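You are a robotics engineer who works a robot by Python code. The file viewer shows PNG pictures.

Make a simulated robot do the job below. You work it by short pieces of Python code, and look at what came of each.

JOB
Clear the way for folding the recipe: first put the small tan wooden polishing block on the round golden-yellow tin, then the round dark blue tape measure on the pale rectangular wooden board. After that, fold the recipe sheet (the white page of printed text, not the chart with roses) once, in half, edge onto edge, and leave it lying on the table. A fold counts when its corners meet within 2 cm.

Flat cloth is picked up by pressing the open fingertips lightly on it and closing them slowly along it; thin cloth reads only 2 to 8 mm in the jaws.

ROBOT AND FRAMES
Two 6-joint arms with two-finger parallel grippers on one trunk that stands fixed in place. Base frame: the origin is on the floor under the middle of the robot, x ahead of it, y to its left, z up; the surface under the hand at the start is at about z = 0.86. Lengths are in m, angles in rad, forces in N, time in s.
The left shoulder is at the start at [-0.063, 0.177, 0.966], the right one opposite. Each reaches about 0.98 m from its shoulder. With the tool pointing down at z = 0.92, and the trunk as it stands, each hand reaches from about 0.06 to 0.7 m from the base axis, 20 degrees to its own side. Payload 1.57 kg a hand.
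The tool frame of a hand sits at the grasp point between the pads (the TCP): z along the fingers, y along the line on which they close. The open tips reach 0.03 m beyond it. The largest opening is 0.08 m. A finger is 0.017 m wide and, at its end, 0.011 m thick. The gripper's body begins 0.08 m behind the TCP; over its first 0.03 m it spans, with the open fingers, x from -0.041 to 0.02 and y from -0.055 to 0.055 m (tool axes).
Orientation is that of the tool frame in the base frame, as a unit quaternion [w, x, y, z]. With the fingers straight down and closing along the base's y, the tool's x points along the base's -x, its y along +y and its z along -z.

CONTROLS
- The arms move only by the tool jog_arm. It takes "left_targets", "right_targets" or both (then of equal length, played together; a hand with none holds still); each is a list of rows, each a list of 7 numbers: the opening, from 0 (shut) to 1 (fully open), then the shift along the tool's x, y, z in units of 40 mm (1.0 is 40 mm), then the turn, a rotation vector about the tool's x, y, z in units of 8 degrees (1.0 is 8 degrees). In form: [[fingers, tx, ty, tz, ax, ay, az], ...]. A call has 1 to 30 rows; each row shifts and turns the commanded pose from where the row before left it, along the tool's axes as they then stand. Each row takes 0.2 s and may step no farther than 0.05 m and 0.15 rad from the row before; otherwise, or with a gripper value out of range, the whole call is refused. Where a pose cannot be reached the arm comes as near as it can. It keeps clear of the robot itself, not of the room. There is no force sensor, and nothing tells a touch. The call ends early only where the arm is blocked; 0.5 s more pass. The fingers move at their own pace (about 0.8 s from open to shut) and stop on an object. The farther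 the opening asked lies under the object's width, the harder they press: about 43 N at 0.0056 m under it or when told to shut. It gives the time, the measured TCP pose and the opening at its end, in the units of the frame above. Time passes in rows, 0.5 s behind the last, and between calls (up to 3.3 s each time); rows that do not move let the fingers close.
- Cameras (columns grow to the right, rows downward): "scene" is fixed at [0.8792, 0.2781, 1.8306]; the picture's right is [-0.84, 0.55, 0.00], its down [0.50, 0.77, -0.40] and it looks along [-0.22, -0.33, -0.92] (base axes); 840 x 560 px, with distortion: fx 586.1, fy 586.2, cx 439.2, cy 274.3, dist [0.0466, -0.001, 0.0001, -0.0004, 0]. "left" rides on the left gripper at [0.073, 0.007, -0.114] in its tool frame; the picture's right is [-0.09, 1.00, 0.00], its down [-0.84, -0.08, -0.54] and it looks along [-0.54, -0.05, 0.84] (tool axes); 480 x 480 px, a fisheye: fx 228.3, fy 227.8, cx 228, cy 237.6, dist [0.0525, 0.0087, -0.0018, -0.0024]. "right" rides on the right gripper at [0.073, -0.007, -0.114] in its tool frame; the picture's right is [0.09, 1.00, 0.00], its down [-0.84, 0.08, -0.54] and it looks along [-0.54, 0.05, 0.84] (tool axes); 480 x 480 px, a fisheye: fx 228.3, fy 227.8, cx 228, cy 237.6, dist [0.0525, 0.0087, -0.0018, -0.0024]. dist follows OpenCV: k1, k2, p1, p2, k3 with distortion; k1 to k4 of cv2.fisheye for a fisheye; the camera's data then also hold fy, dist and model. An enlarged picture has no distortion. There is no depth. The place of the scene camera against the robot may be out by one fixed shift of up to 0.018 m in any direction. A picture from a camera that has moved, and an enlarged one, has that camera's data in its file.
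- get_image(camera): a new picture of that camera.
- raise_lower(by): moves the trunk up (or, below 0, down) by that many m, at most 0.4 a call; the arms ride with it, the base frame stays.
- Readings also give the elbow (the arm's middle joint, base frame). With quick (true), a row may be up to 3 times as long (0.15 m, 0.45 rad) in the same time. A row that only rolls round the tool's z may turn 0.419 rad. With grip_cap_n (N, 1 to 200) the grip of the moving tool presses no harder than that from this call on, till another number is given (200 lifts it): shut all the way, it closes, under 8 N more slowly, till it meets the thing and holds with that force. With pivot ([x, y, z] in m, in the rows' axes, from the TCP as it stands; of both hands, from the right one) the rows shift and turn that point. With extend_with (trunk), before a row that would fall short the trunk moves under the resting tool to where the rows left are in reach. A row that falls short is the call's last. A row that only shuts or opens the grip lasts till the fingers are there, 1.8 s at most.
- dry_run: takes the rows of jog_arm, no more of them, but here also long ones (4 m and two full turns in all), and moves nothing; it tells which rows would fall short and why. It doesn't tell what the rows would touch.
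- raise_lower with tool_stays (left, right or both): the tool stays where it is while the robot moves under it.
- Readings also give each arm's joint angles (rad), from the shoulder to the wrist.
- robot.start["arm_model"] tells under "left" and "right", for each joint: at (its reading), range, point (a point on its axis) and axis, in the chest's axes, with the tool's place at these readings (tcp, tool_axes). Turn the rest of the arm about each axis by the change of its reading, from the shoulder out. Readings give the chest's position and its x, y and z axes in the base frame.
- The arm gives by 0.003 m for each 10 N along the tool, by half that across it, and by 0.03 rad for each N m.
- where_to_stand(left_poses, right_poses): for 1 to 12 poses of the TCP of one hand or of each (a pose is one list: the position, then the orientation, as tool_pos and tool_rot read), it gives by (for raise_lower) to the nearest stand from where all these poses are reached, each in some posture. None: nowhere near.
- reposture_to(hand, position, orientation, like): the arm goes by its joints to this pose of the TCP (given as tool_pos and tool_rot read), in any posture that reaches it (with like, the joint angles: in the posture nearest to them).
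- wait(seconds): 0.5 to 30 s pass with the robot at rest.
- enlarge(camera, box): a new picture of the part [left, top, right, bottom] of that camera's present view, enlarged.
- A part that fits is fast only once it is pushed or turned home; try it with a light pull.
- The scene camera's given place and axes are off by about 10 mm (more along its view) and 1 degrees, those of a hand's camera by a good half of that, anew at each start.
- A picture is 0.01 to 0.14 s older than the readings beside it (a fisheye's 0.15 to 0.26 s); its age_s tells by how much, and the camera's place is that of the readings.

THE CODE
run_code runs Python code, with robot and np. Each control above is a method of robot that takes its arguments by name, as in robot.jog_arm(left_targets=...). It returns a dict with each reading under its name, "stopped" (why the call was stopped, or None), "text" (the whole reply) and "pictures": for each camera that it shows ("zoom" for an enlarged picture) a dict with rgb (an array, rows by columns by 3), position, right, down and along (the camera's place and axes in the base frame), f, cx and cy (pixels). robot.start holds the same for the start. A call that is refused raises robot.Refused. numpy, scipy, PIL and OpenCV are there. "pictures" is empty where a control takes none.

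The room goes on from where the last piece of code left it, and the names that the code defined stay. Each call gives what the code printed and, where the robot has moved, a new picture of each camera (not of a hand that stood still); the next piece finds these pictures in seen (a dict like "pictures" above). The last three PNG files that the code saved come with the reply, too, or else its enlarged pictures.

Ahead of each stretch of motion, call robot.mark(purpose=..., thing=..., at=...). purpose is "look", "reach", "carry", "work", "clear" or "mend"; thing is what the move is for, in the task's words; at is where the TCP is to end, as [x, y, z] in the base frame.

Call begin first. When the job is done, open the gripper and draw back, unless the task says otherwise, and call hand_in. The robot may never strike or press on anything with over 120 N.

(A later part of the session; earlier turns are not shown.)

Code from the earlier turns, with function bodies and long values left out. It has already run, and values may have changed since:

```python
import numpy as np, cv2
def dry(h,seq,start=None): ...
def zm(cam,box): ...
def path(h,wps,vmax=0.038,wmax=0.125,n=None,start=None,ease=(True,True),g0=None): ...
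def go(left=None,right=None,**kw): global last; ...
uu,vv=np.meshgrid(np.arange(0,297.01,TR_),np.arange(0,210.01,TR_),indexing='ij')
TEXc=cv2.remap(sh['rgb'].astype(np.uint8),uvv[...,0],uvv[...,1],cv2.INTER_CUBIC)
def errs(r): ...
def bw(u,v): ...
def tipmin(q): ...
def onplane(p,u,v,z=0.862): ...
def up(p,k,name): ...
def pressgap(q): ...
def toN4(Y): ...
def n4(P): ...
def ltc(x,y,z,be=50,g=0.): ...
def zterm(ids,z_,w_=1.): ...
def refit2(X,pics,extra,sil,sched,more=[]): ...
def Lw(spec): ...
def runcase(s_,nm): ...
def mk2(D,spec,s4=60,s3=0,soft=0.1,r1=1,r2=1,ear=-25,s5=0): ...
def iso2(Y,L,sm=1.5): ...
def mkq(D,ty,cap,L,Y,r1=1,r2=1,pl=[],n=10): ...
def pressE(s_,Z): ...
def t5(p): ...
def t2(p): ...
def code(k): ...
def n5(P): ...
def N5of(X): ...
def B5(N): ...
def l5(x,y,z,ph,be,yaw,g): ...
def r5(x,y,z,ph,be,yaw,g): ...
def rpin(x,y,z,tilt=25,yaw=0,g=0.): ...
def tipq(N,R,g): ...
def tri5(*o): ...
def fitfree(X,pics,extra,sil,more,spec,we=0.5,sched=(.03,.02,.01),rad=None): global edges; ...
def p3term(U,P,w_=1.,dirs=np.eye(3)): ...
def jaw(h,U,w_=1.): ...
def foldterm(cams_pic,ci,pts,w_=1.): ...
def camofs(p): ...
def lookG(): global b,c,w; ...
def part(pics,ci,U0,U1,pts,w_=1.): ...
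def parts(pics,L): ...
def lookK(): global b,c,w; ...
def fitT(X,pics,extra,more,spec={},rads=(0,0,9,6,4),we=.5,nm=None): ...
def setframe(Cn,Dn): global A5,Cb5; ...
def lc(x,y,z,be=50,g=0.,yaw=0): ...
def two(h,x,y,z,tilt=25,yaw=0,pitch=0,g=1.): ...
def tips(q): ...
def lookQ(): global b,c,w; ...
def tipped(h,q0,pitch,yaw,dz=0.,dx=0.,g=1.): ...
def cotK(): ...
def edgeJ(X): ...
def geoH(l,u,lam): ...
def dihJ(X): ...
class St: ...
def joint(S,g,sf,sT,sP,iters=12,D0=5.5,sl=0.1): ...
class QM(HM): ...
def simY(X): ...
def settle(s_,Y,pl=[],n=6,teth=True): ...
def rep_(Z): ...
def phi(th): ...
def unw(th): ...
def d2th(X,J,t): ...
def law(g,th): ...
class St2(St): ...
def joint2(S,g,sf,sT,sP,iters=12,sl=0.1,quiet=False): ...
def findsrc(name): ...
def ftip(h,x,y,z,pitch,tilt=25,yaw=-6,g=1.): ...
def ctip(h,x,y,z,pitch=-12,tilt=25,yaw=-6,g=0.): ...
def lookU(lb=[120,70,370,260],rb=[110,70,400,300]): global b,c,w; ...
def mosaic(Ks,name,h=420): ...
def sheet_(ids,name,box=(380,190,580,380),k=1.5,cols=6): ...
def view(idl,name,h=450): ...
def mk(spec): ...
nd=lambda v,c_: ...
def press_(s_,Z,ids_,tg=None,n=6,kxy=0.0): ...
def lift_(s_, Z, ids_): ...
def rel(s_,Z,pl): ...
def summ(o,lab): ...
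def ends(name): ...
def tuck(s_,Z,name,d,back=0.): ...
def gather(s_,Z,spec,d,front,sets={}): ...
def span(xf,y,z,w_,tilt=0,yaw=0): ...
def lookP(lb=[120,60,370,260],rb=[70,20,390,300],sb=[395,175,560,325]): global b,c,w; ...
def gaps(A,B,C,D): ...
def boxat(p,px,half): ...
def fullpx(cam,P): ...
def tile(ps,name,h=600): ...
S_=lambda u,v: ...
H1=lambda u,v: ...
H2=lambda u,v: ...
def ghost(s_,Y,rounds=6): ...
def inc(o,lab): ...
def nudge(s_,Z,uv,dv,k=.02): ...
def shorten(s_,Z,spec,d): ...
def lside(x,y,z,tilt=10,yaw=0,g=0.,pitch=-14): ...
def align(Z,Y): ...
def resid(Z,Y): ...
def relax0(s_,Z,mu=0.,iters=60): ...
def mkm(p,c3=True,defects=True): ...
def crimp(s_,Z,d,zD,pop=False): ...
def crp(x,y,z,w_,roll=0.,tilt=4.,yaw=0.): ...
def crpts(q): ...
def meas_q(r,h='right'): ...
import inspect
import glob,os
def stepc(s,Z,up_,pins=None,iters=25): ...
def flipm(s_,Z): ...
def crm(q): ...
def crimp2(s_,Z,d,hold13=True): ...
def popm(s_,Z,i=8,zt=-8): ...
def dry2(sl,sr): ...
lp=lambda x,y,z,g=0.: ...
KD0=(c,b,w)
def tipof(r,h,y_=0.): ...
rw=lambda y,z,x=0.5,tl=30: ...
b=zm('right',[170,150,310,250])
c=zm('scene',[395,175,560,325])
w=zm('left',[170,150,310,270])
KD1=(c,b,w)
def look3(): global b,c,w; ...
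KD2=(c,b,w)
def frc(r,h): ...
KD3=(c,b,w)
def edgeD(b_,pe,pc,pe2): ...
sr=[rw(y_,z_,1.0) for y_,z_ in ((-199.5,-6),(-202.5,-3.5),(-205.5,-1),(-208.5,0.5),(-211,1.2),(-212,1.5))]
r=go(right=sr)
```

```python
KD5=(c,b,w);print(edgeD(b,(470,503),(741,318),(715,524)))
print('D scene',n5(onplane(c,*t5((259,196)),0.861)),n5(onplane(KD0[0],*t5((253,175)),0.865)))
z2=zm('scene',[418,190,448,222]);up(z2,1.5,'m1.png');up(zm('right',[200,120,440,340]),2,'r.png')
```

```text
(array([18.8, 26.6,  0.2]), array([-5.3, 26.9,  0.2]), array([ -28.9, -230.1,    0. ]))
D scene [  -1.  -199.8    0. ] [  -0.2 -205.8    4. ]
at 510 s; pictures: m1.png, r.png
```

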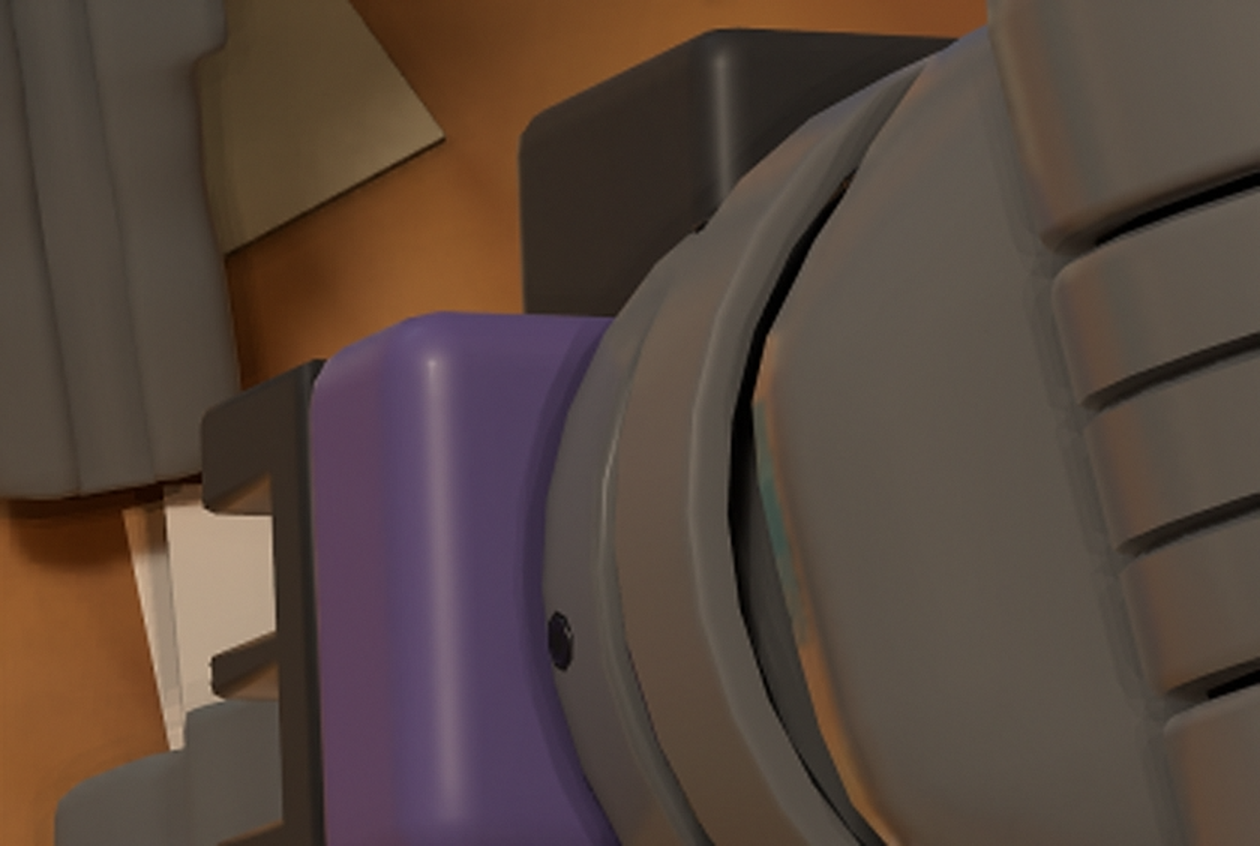

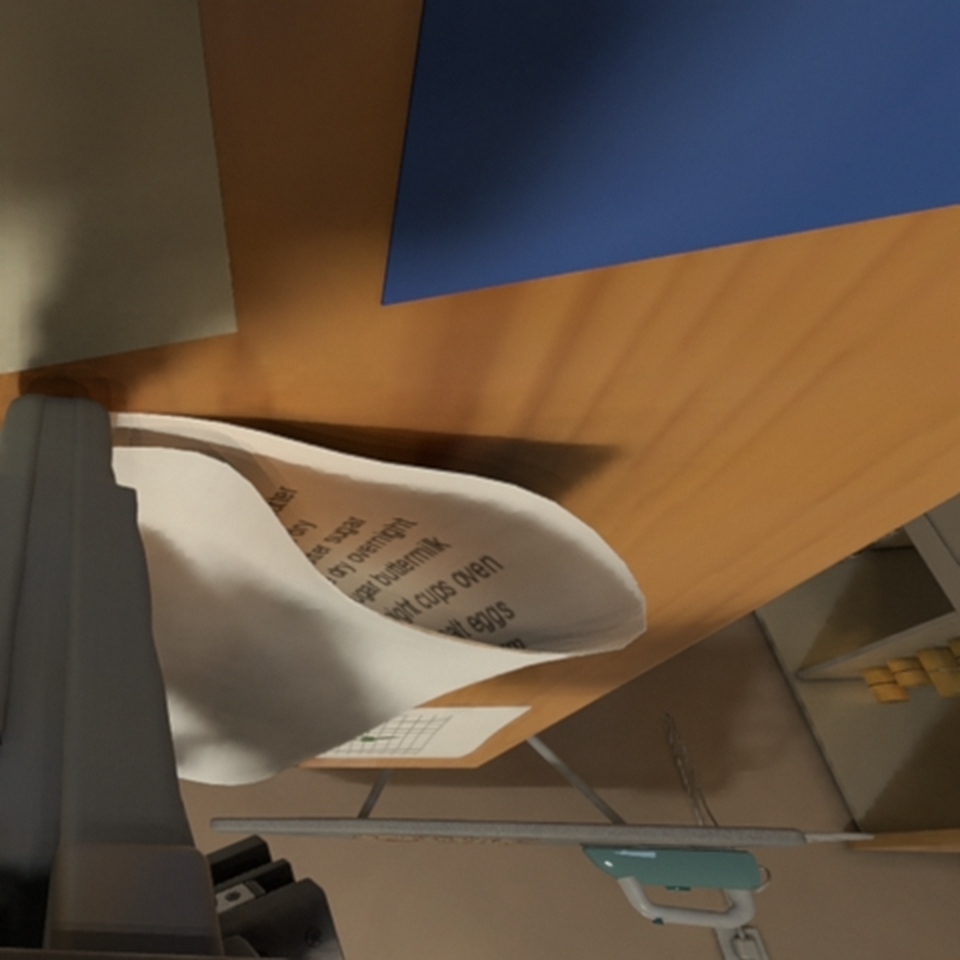

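```python
sr=path('right',[rw(-216,14,3),rw(-228,34,14),rw(-236,42,22)],n=9)
sl=[lp(-2.8,-153.2,z_) for z_ in (-10,-7,-4,-1.5,0.5,2.5,5,8,11.5,15.5,20,26)]
sl+=path('left',[lp(-6,-148,44),ctip('left',-16,-110,62,-20,22,0,0.1),ctip('left',-34,-30,70,-17,23,4,0.3),lside(-54,32,56,24,8,0.5,-8)],start=sl[-1][:2],g0=0.,vmax=0.017,ease=(False,True))
t_=dry2(sl,sr);print(len(sl),t_,[round((tipmin(q)-0.861)*1000) for q in sl],min(pressgap(q) for q in sr))
assert t_.startswith('every')
robot.mark(purpose='clear',thing='recipe sheet',at=[float(v) for v in sl[-1][0]])
r=go(left=sl,right=sr);errs(r)
lookP(lb=[110,150,350,340],rb=[180,90,440,330])
```

```text
28 every row is in reach [-10, -7, -4, -2, 0, 2, 5, 8, 11, 15, 20, 26, 41, 52, 58, 62, 65, 67, 69, 70, 70, 69, 65, 61, 55, 50, 47, 45] 0.05473299527436726
left [0.7 0.  0.9] err mm [-0.5  1.  -1.5] rot deg [-0.1 -0.2 -0.3] w 0.0399
right [ 0.6 -0.3  0.9] err mm [-0.6  1.1  0.3] rot deg [-0.   0.3 -0. ] w 0.0
stopped: None clock 516.8 chest [-0.0926, -0.0013, 0.971]
left [-0.5  1.  -1.5] [-2.4 -3.2 -5.9] 0.0399
right [-0.6  1.1  0.3] [-0.1  5.9 -0.2] 0.0
at 517 s; pictures: scene, right, left, c.png, l.png, r.png
```

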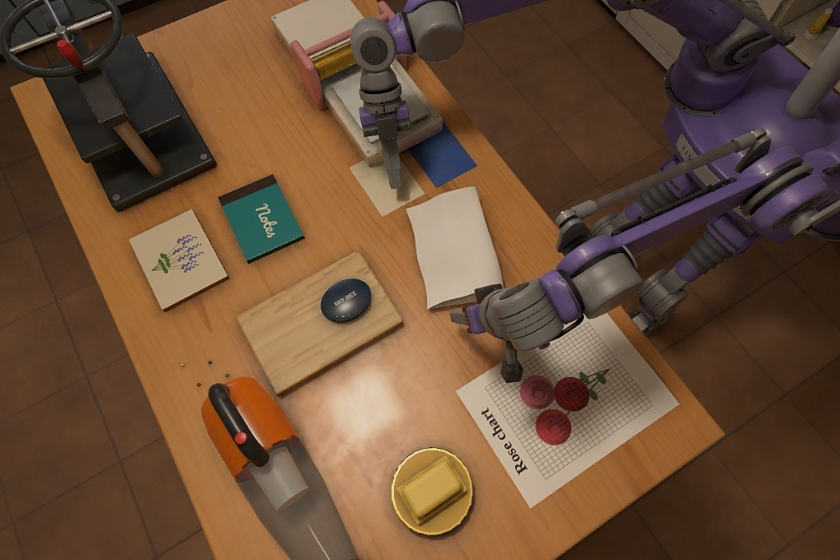

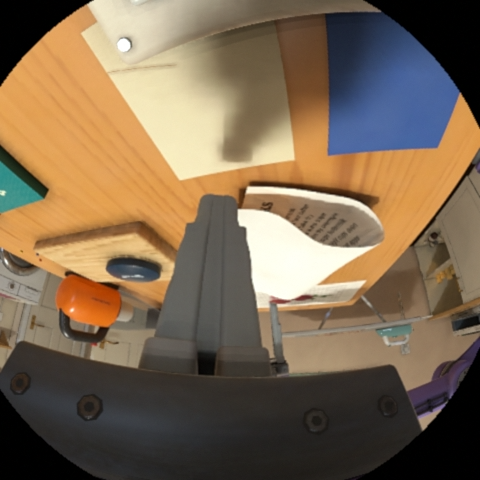

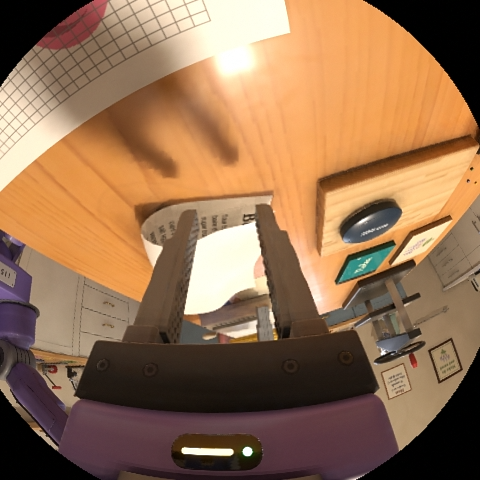

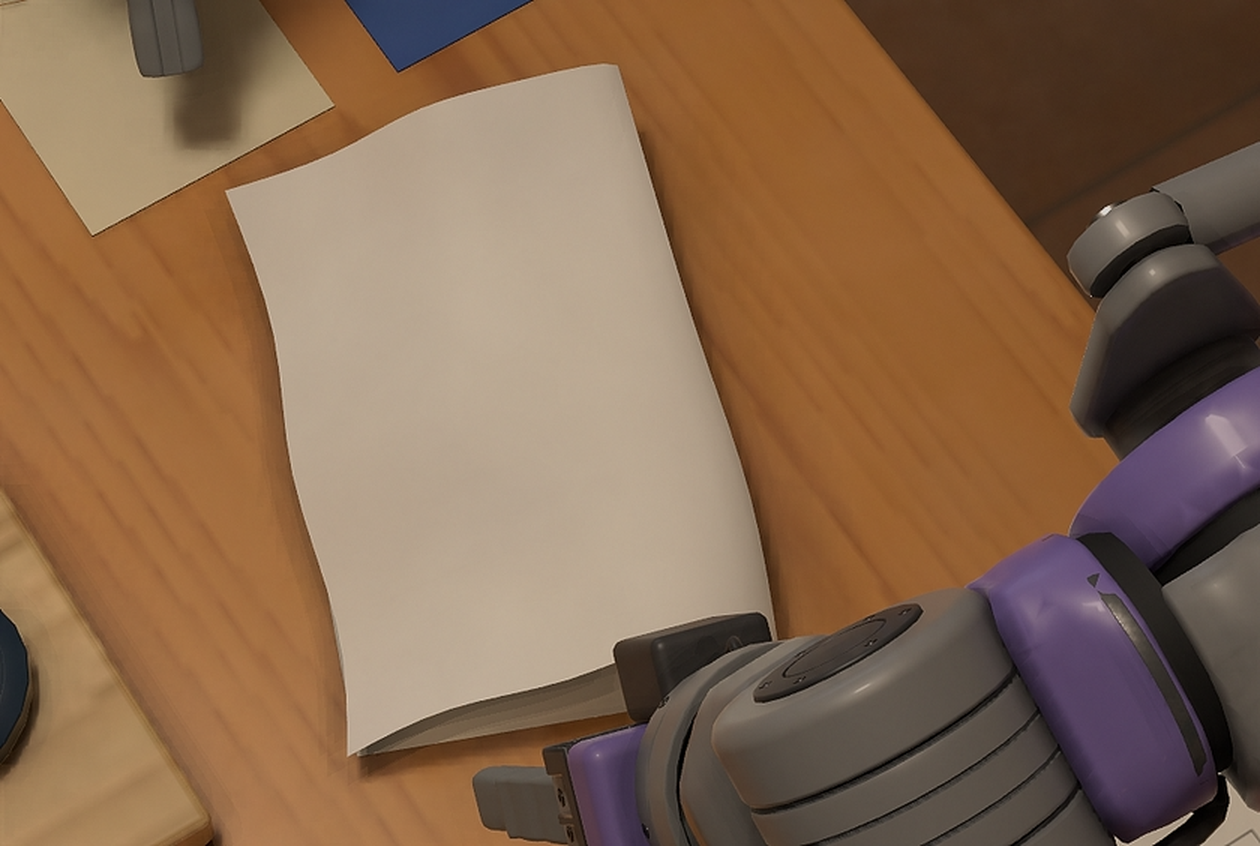

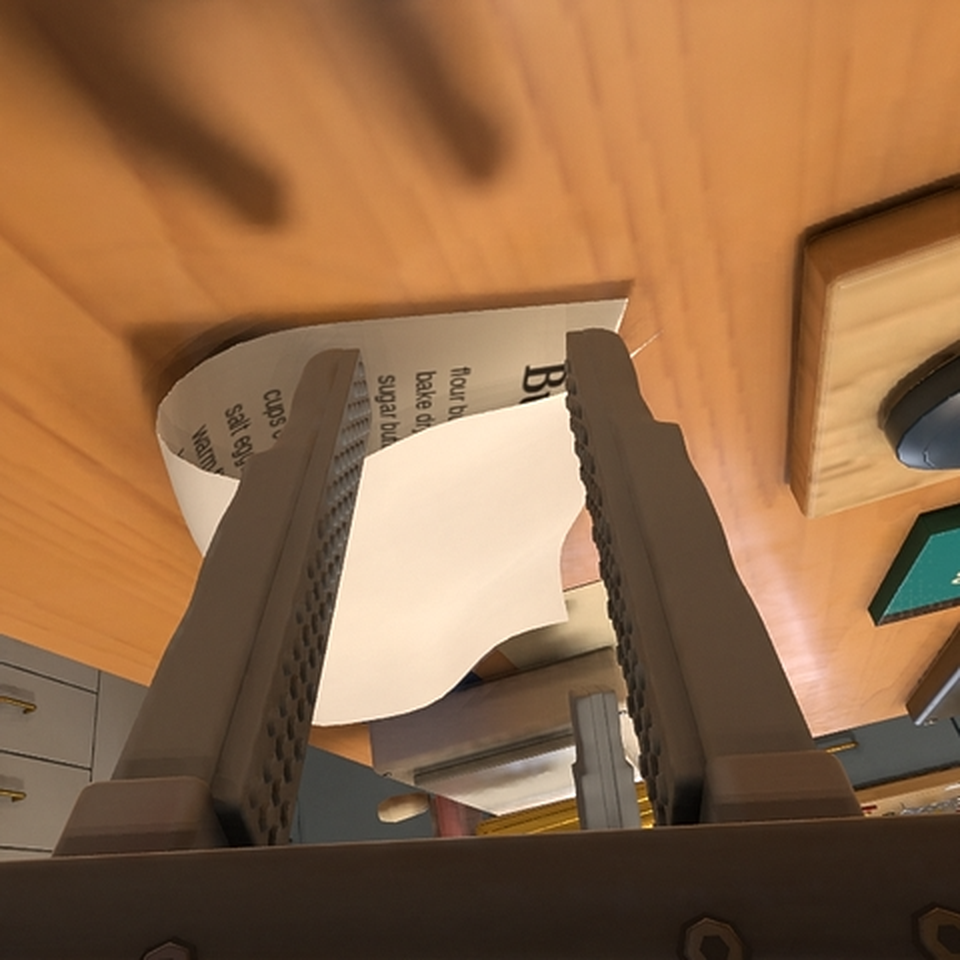

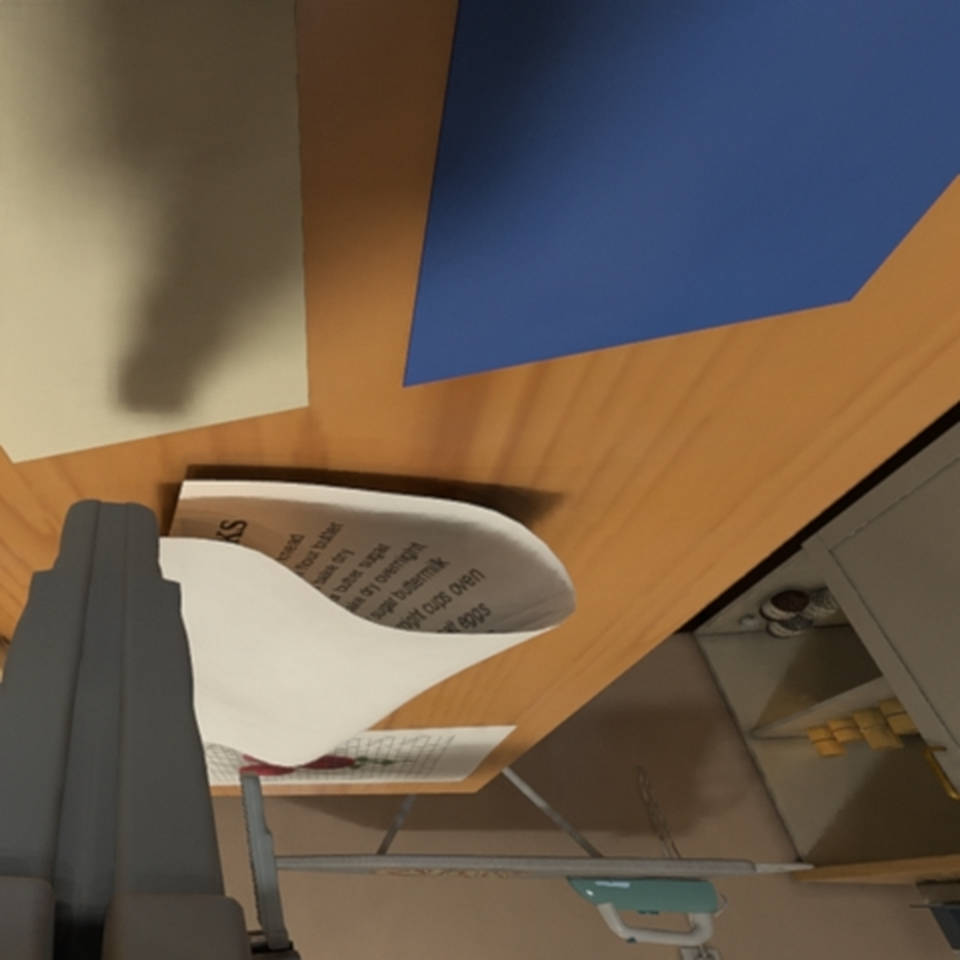

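```python
KE0=(c,b,w)
A_=tri5((c,*t5((225,190))),(w,*t2((567,622))));B_=tri5((c,*t5((348,755))),(w,*t2((661,331))));C_=tri5((c,*t5((357,756))),(w,*t2((627,298))));print(A_,B_,C_)
for z_ in (2,4,6,8,10,12,14): print(z_,n5(onplane(b,*t2((184,480)),0.861+z_/1000)))
print('shadow',n5(onplane(b,*t2((187,465)),0.8605)),'earlier: D z4.2',n5(onplane(KD0[1],*t2((499,348)),0.8652)),'shadow',n5(onplane(KD0[1],*t2((503,334)),0.8605)))
for z_ in (18,22,26,30): print(z_,n5(onplane(b,*t2((162,537)),0.861+z_/1000)))
up(zm('right',[215,165,295,235]),2,'r.png');up(zm('left',[235,175,305,245]),2,'l.png');up(zm('scene',[415,285,455,325]),1.5,'c.png')
```

```text
(array([  11. , -191.8,   21.3]), array([0.3, 0.3])) (array([ 7.5,  6.7, 16.1]), array([0.3, 0.3])) (array([ 4.2,  1.2, -2.1]), array([0.6, 0.6]))
2 [  -0.5 -197.1    2. ]
4 [  -0.1 -199.4    4. ]
6 [   0.3 -201.7    6. ]
8 [   0.6 -204.     8. ]
10 [   1.  -206.3   10. ]
12 [   1.4 -208.5   12. ]
14 [   1.8 -210.8   14. ]
shadow [  -0.8 -201.7   -0.5] earlier: D z4.2 [   2.1 -205.7    4.2] shadow [   1.2 -205.    -0.5]
18 [   5.4 -186.3   18. ]
22 [   6.  -191.9   22. ]
26 [   6.7 -197.5   26. ]
30 [   7.3 -203.1   30. ]
at 517 s; pictures: r.png, l.png, c.png
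```

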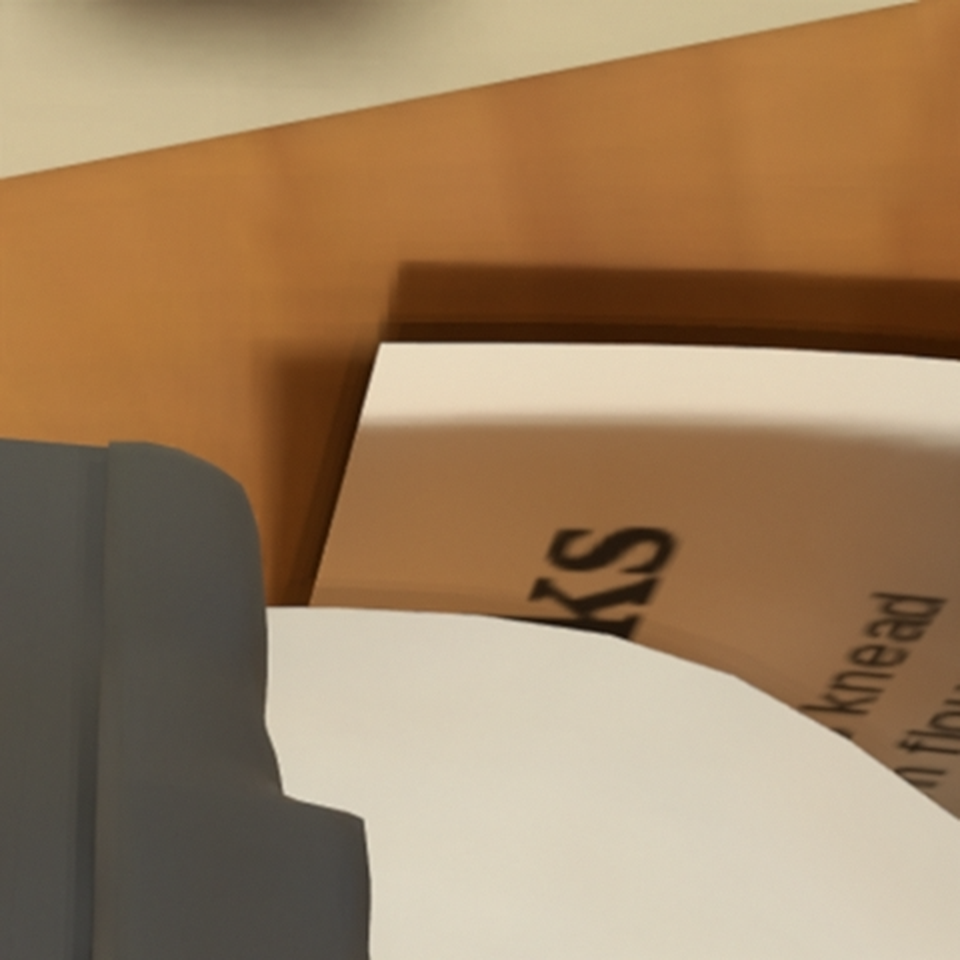

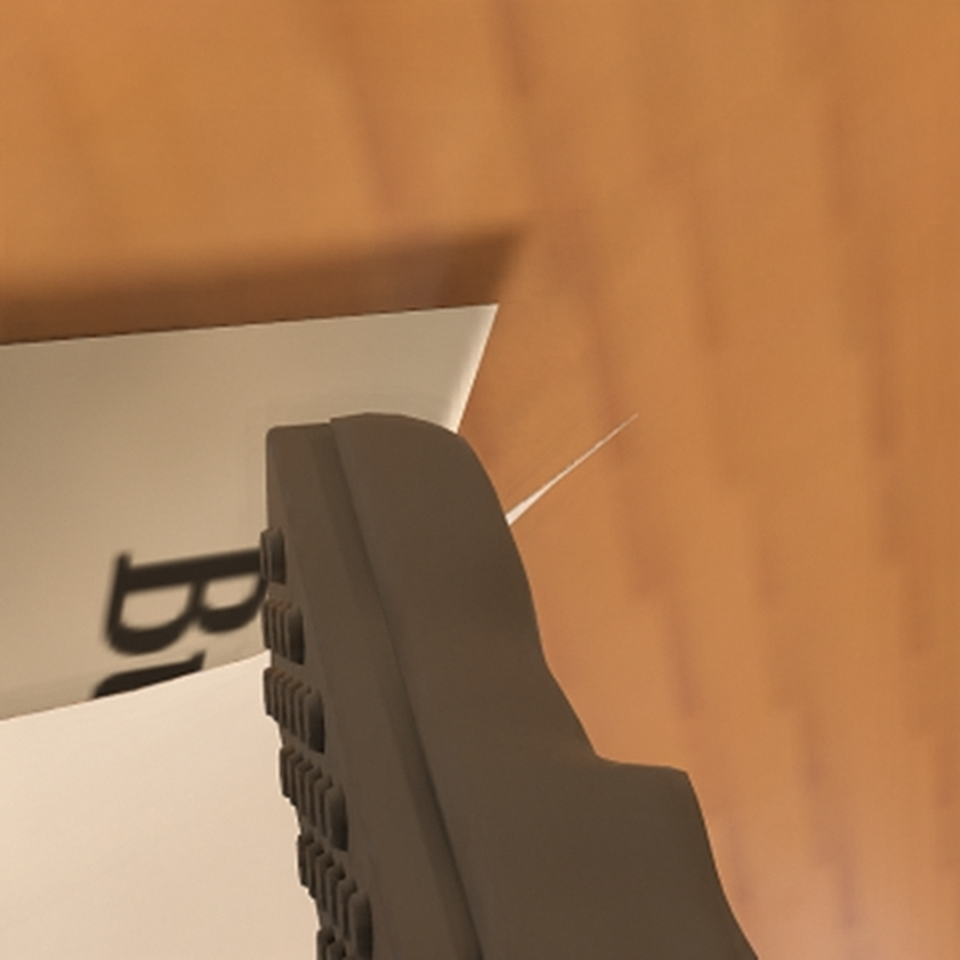

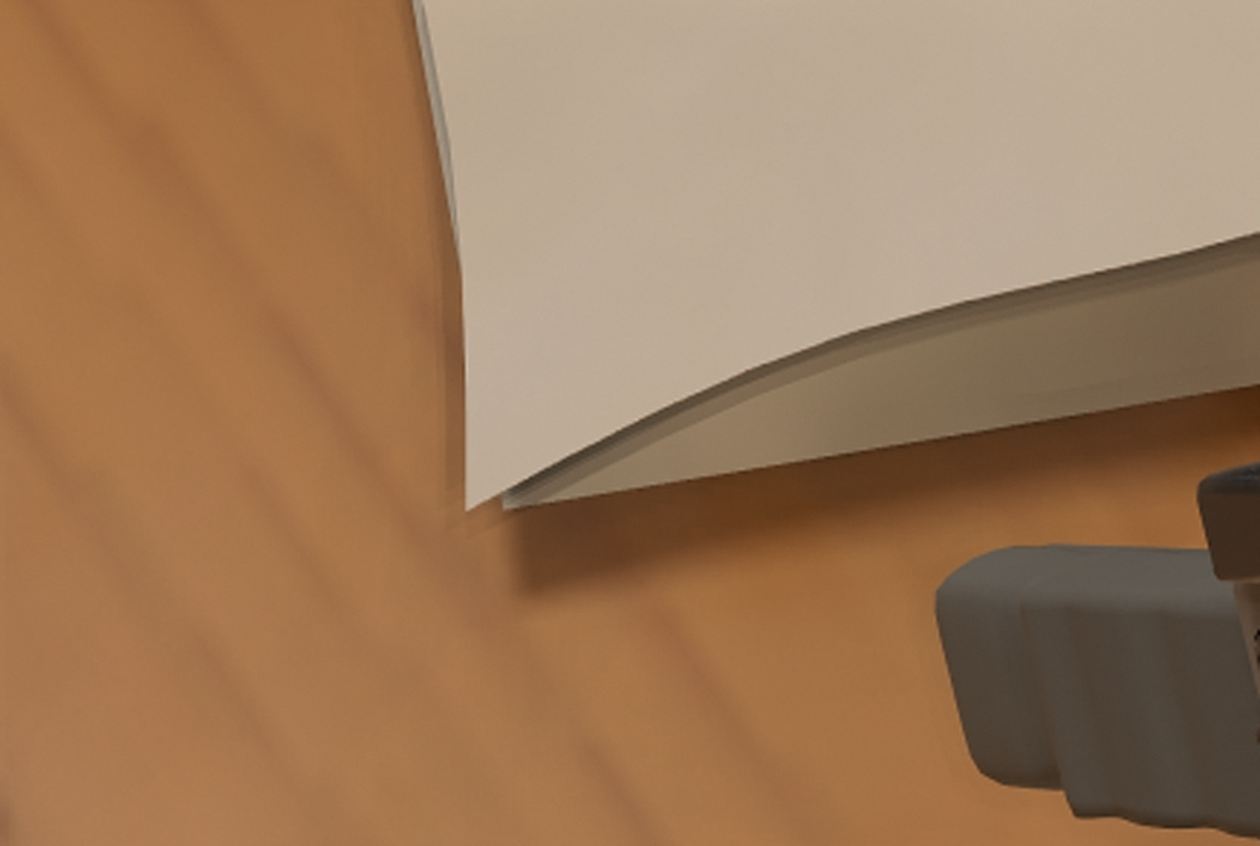

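```python
zs=zm('scene',[415,285,455,325]);zl=zm('left',[235,175,305,245]);zr=zm('right',[215,165,295,235])
B_=tri5((zs,*t5((467,511))),(zl,*t2((641,412))));C_=tri5((zs,*t5((504,509))),(zl,*t2((498,304))));print(B_,C_,B_[0]-C_[0],np.linalg.norm(B_[0]-C_[0]))
print('C shadow',tri5((zs,*t5((523,598))),(zl,*t2((527,229)))))
print('board corner',tri5((c,*t5((209,826))),(w,*t2((802,242)))))
print(t5((3,3)),t2((3,3)))
up(zm('right',[225,170,345,260]),2,'r.png');up(zm('left',[130,180,280,290]),2,'l.png');up(zm('scene',[405,185,485,265]),1.5,'c.png')
```

```text
(array([ 8.2,  7.9, 16.5]), array([0.8, 0.8])) (array([ 4.2,  1.7, -1.3]), array([0.7, 0.7])) [ 4.   6.2 17.8] 19.257998063956563
C shadow (array([ 4.3, 10. , -0.6]), array([0.8, 0.8]))
board corner (array([53.3, 15.2, -3.1]), array([1.3, 1.3]))
[1.8 1.8] [1.2 1.2]
at 517 s; pictures: r.png, l.png, c.png
```

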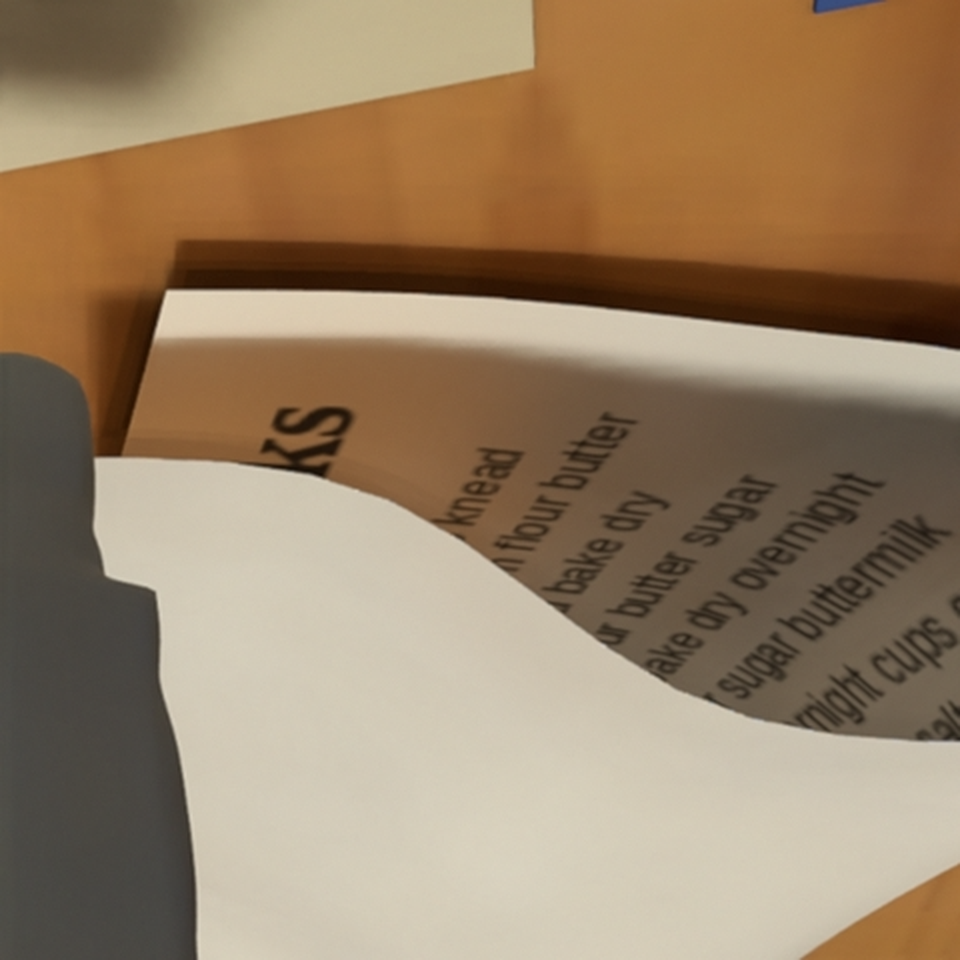

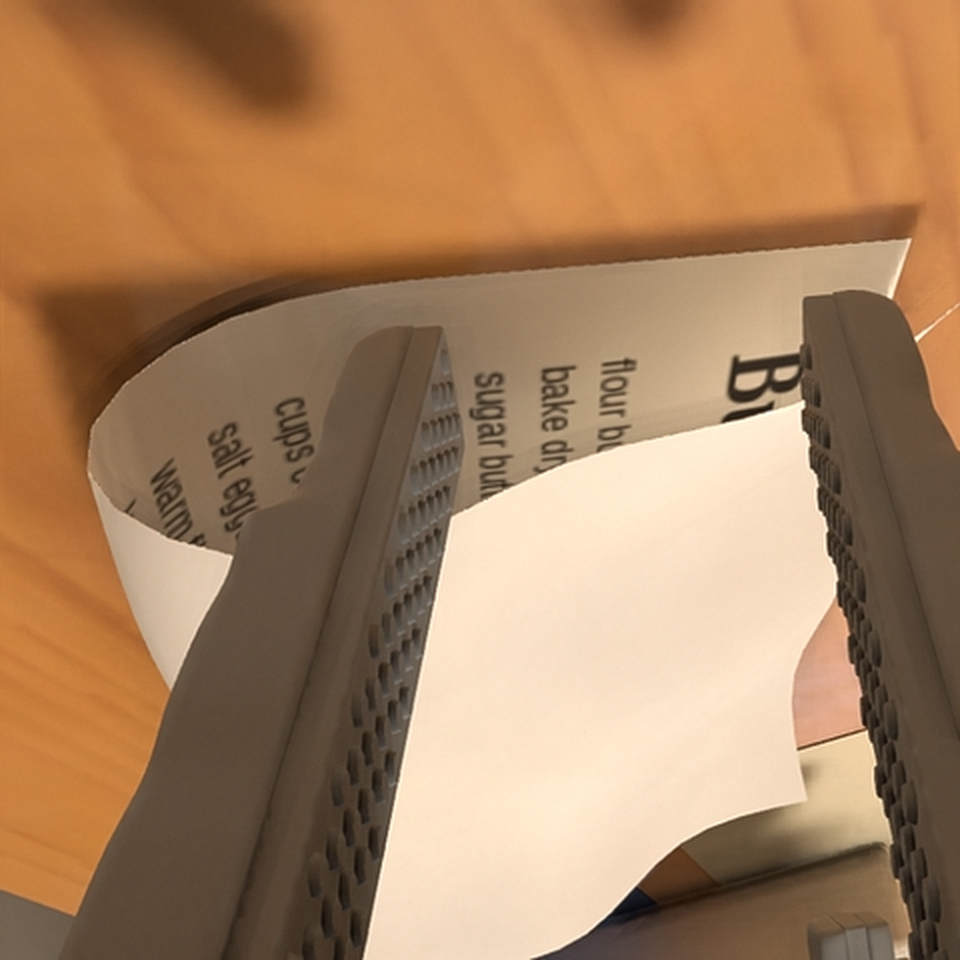

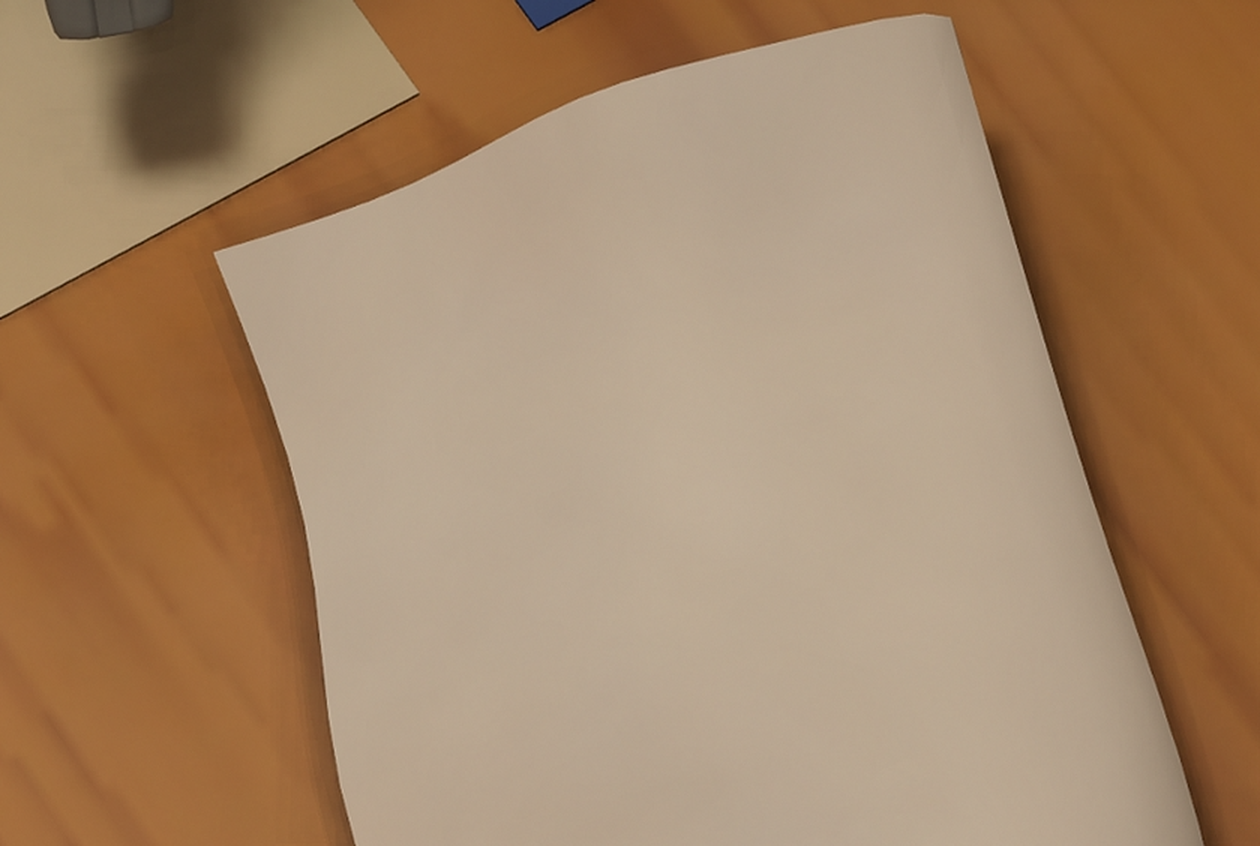

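```python
names=[k for k,v in list(globals().items()) if isinstance(v,dict) and 'rgb' in v]
print([(k,globals()[k].get('cam')) for k in names])
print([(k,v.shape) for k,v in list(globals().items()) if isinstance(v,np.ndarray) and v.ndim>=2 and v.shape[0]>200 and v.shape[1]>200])
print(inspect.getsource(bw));print(ends('diag(0,3)'),ends('diag(7,3)'),ends('diag(0,0)'),ends('diag(7,0)'))
print(sorted(os.listdir('/workdir/runs/start0'))[:80])
```

```text
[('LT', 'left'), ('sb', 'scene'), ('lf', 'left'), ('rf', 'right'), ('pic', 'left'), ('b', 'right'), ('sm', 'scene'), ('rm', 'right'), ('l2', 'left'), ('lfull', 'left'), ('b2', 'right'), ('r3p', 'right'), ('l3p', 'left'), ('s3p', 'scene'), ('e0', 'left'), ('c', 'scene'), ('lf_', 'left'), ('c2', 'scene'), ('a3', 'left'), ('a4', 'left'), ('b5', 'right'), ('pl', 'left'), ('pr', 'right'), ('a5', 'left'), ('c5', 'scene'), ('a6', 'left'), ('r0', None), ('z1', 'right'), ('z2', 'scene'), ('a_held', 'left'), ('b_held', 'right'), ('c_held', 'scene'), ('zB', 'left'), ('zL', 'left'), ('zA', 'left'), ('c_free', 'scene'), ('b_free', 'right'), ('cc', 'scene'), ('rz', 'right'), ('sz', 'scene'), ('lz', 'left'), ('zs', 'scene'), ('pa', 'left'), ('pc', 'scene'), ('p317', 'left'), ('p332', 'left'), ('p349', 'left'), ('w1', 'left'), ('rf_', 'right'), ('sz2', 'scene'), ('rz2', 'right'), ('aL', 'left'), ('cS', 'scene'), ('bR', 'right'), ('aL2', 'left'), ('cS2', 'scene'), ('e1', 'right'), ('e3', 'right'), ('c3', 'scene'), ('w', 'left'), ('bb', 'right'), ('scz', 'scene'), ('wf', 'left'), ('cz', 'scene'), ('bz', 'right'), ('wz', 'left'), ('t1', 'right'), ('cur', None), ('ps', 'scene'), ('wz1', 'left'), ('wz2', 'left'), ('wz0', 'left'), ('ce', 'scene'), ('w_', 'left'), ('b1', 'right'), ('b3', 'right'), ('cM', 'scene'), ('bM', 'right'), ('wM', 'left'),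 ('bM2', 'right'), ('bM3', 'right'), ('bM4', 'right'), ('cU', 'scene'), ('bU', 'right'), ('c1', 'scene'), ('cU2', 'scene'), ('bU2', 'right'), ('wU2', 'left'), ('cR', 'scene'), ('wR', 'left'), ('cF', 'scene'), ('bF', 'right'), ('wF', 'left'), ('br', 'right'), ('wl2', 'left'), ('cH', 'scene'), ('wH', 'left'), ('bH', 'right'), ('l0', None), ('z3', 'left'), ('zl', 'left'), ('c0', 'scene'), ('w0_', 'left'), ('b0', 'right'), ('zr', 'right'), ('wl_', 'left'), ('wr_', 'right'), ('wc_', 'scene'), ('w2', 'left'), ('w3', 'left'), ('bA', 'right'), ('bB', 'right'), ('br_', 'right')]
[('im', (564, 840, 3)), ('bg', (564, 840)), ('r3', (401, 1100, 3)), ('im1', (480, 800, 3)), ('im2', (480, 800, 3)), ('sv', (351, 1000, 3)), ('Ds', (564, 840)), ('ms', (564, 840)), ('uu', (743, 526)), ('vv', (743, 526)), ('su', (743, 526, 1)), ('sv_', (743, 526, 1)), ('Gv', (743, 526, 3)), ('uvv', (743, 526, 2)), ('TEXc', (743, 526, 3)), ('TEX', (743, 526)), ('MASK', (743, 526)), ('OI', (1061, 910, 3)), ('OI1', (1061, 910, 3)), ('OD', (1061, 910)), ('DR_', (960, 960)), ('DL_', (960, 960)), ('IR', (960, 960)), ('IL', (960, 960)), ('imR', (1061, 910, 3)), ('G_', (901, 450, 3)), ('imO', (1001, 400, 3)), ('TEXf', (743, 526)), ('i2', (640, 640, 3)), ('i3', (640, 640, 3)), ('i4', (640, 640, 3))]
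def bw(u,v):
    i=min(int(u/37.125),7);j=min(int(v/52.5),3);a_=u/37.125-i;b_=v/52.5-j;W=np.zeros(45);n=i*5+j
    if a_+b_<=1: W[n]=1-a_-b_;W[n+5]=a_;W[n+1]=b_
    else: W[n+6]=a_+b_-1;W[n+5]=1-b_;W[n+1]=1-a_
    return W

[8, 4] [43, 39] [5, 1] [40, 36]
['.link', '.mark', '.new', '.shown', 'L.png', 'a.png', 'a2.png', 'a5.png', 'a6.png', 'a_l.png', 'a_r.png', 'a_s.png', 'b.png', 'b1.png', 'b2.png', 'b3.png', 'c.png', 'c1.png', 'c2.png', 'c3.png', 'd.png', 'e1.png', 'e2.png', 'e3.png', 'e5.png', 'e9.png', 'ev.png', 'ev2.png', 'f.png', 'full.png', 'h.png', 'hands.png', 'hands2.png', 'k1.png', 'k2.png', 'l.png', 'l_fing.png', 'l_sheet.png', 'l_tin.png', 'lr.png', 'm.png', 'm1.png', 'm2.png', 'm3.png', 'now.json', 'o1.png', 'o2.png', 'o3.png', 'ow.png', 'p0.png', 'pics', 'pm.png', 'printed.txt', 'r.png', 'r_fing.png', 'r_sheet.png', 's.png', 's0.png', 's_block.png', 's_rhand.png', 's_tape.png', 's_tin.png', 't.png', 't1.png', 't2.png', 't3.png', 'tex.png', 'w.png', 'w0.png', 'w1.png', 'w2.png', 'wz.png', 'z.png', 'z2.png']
at 517 s; pictures: none, as the robot has not moved
```

```python
from PIL import Image
Image.fromarray(np.clip(TEXc[:380],0,255).astype(np.uint8)).resize((1052,760),Image.LANCZOS).save('t1.png')
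zr2=zm('right',[225,170,345,260]);zl2=zm('left',[130,180,280,290])
print(uu[0,:3],vv[:3,0],uu[:3,0])
```

```text
[0. 0. 0.] [0. 0. 0.] [0.  0.4 0.8]
at 517 s; pictures: t1.png
```

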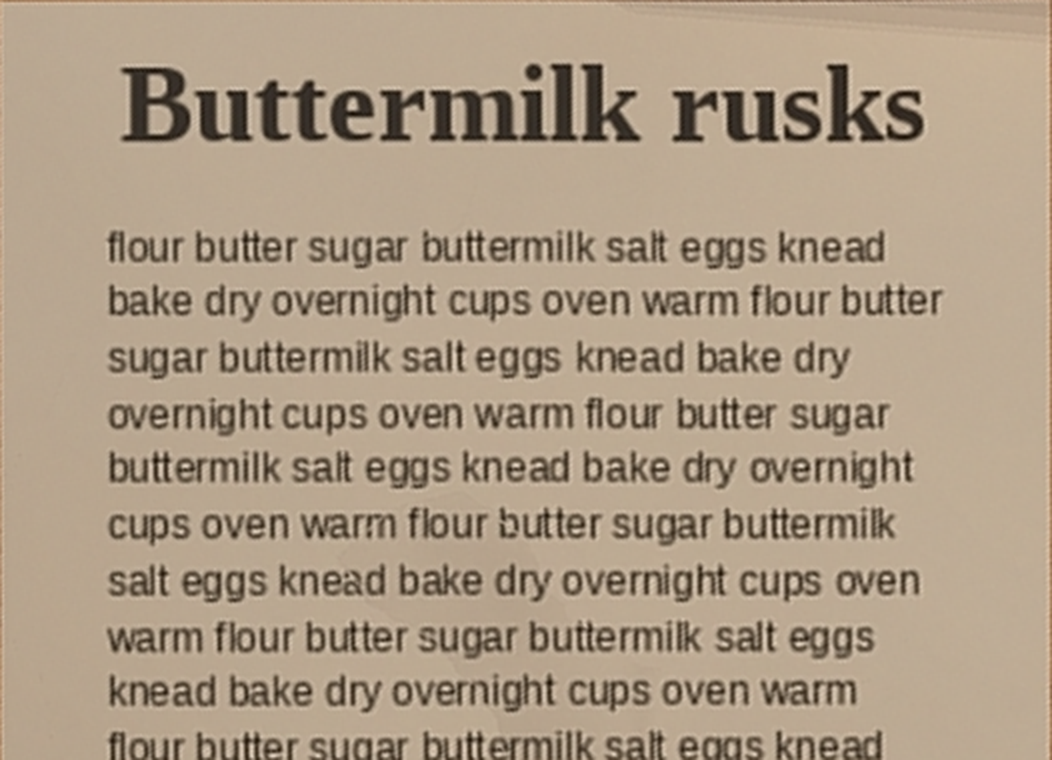

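```python
def ray5(p,px):
    a=n5(onplane(p,*t2(px),0.861));b_=n5(onplane(p,*t2(px),0.871));return a,(b_-a)/10
# right edge: height from the overhead shadow
shl=np.array([n5(onplane(zr2,*t2(p_),0.8605)) for p_ in ((176,240),(350,244),(500,252),(650,264),(800,278),(950,293))])
edg=[]
for p_ in ((166,291),(350,291),(500,298),(650,314),(800,329),(950,346)):
    a,d=ray5(zr2,p_);zz=np.linspace(0,25,251);P=a+zz[:,None]*d;S=P+np.array([-.19,.15,-1])*(zz[:,None]+.5);k=np.argmin(abs(S[:,1]-np.interp(-S[:,0],-shl[:,0],shl[:,1])));edg.append(P[k])
edg=np.array(edg);print(edg)
for nm,u_,v_,px in (('s',27,184.4,(349,412)),('k',28,168.5,(330,476)),('knead',52.4,156.2,(468,533)),('d',52.4,176.8,(521,455)),('flour',63,151,(531,558)),('r',63,187,(635,421)),('bake',74.6,139.6,(580,600)),('butter',85.6,135.8,(632,630)),('r4',85.6,177,(773,487)),('t5',96.4,182.4,(880,483)),('sugar',107.6,122.6,(735,700))):
    a,d=ray5(zr2,px);zz=np.linspace(-8,25,331);P=a+zz[:,None]*d
    E_=np.stack([P[:,0],np.interp(-P[:,0],-edg[:,0],edg[:,1]),np.interp(-P[:,0],-edg[:,0],edg[:,2])],1);dd=np.linalg.norm(P-E_,axis=1);k=np.argmin(abs(dd-(210-v_)));print(nm,u_,v_,P[k])
```

```text
[[   0.6 -203.3    8. ]
 [ -19.2 -204.9    7.3]
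 [ -35.5 -205.6    7.2]
 [ -52.  -205.6    7.8]
 [ -68.7 -205.5    8.1]
 [ -85.7 -205.2    8.5]]
s 27 184.4 [ -25.7 -179.8    4.2]
k 28 168.5 [ -27.4 -164.     2.7]
knead 52.4 156.2 [ -49.7 -152.1    2.1]
d 52.4 176.8 [ -49.8 -172.7    3.4]
flour 63 151 [ -60.5 -146.9    2.1]
r 63 187 [ -60.3 -182.9    4.6]
bake 74.6 139.6 [ -72.1 -135.4    1.4]
butter 85.6 135.8 [ -81.5 -131.2    3.4]
r4 85.6 177 [ -82.6 -172.3    5.2]
t5 96.4 182.4 [ -93.4 -177.6    7.2]
sugar 107.6 122.6 [-103.2 -117.8    6.9]
at 517 s; pictures: none, as the robot has not moved
```

```python
rv=lambda x,y,z,tl:ctip('right',x-10,y,z,0,tl,0)
sr=path('right',[rv(0,-222,62,24),rv(-52,-180,68,12),rv(-73,-165,50,6),rv(-77,-164,24,5),rv(-78,-164,0.5,5)],vmax=0.012)
t_=dry('right',sr)['text'];print(len(sr),t_,[round((tipmin(q)-0.861)*1000) for q in sr],min(pressgap(q) for q in sr))
assert t_.startswith('every')
robot.mark(purpose='mend',thing='recipe sheet',at=[float(v) for v in sr[-1][0]])
r=go(right=sr);errs(r);print(tipof(r,'right'),frc(r,'right'))
lookP(lb=[110,150,350,340],rb=[60,90,400,330])
```

```text
19 every row is in reach [45, 50, 57, 62, 64, 65, 66, 67, 68, 68, 66, 60, 52, 41, 30, 18, 9, 3, 0] 0.09605050627669853
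left [0.7 0.  0.9] err mm [-0.9  1.1 -1.2] rot deg [-0.1 -0.2 -0.3] w 0.0399
right [ 0.6 -0.1  0.9] err mm [-0.5  0.9  2.7] rot deg [ 0.2  0.2 -0. ] w 0.0
stopped: None clock 521.1 chest [-0.093, -0.0012, 0.971]
left [-0.9  1.1 -1.2] [-2.4 -3.2 -5.9] 0.0399
right [-0.5  0.9  2.7] [ 2.7  4.2 -0.6] 0.0
[ -78.9 -163.3    3.2] [-5.2  5.5  9.2]
at 521 s; pictures: scene, right, c.png, l.png, r.png
```

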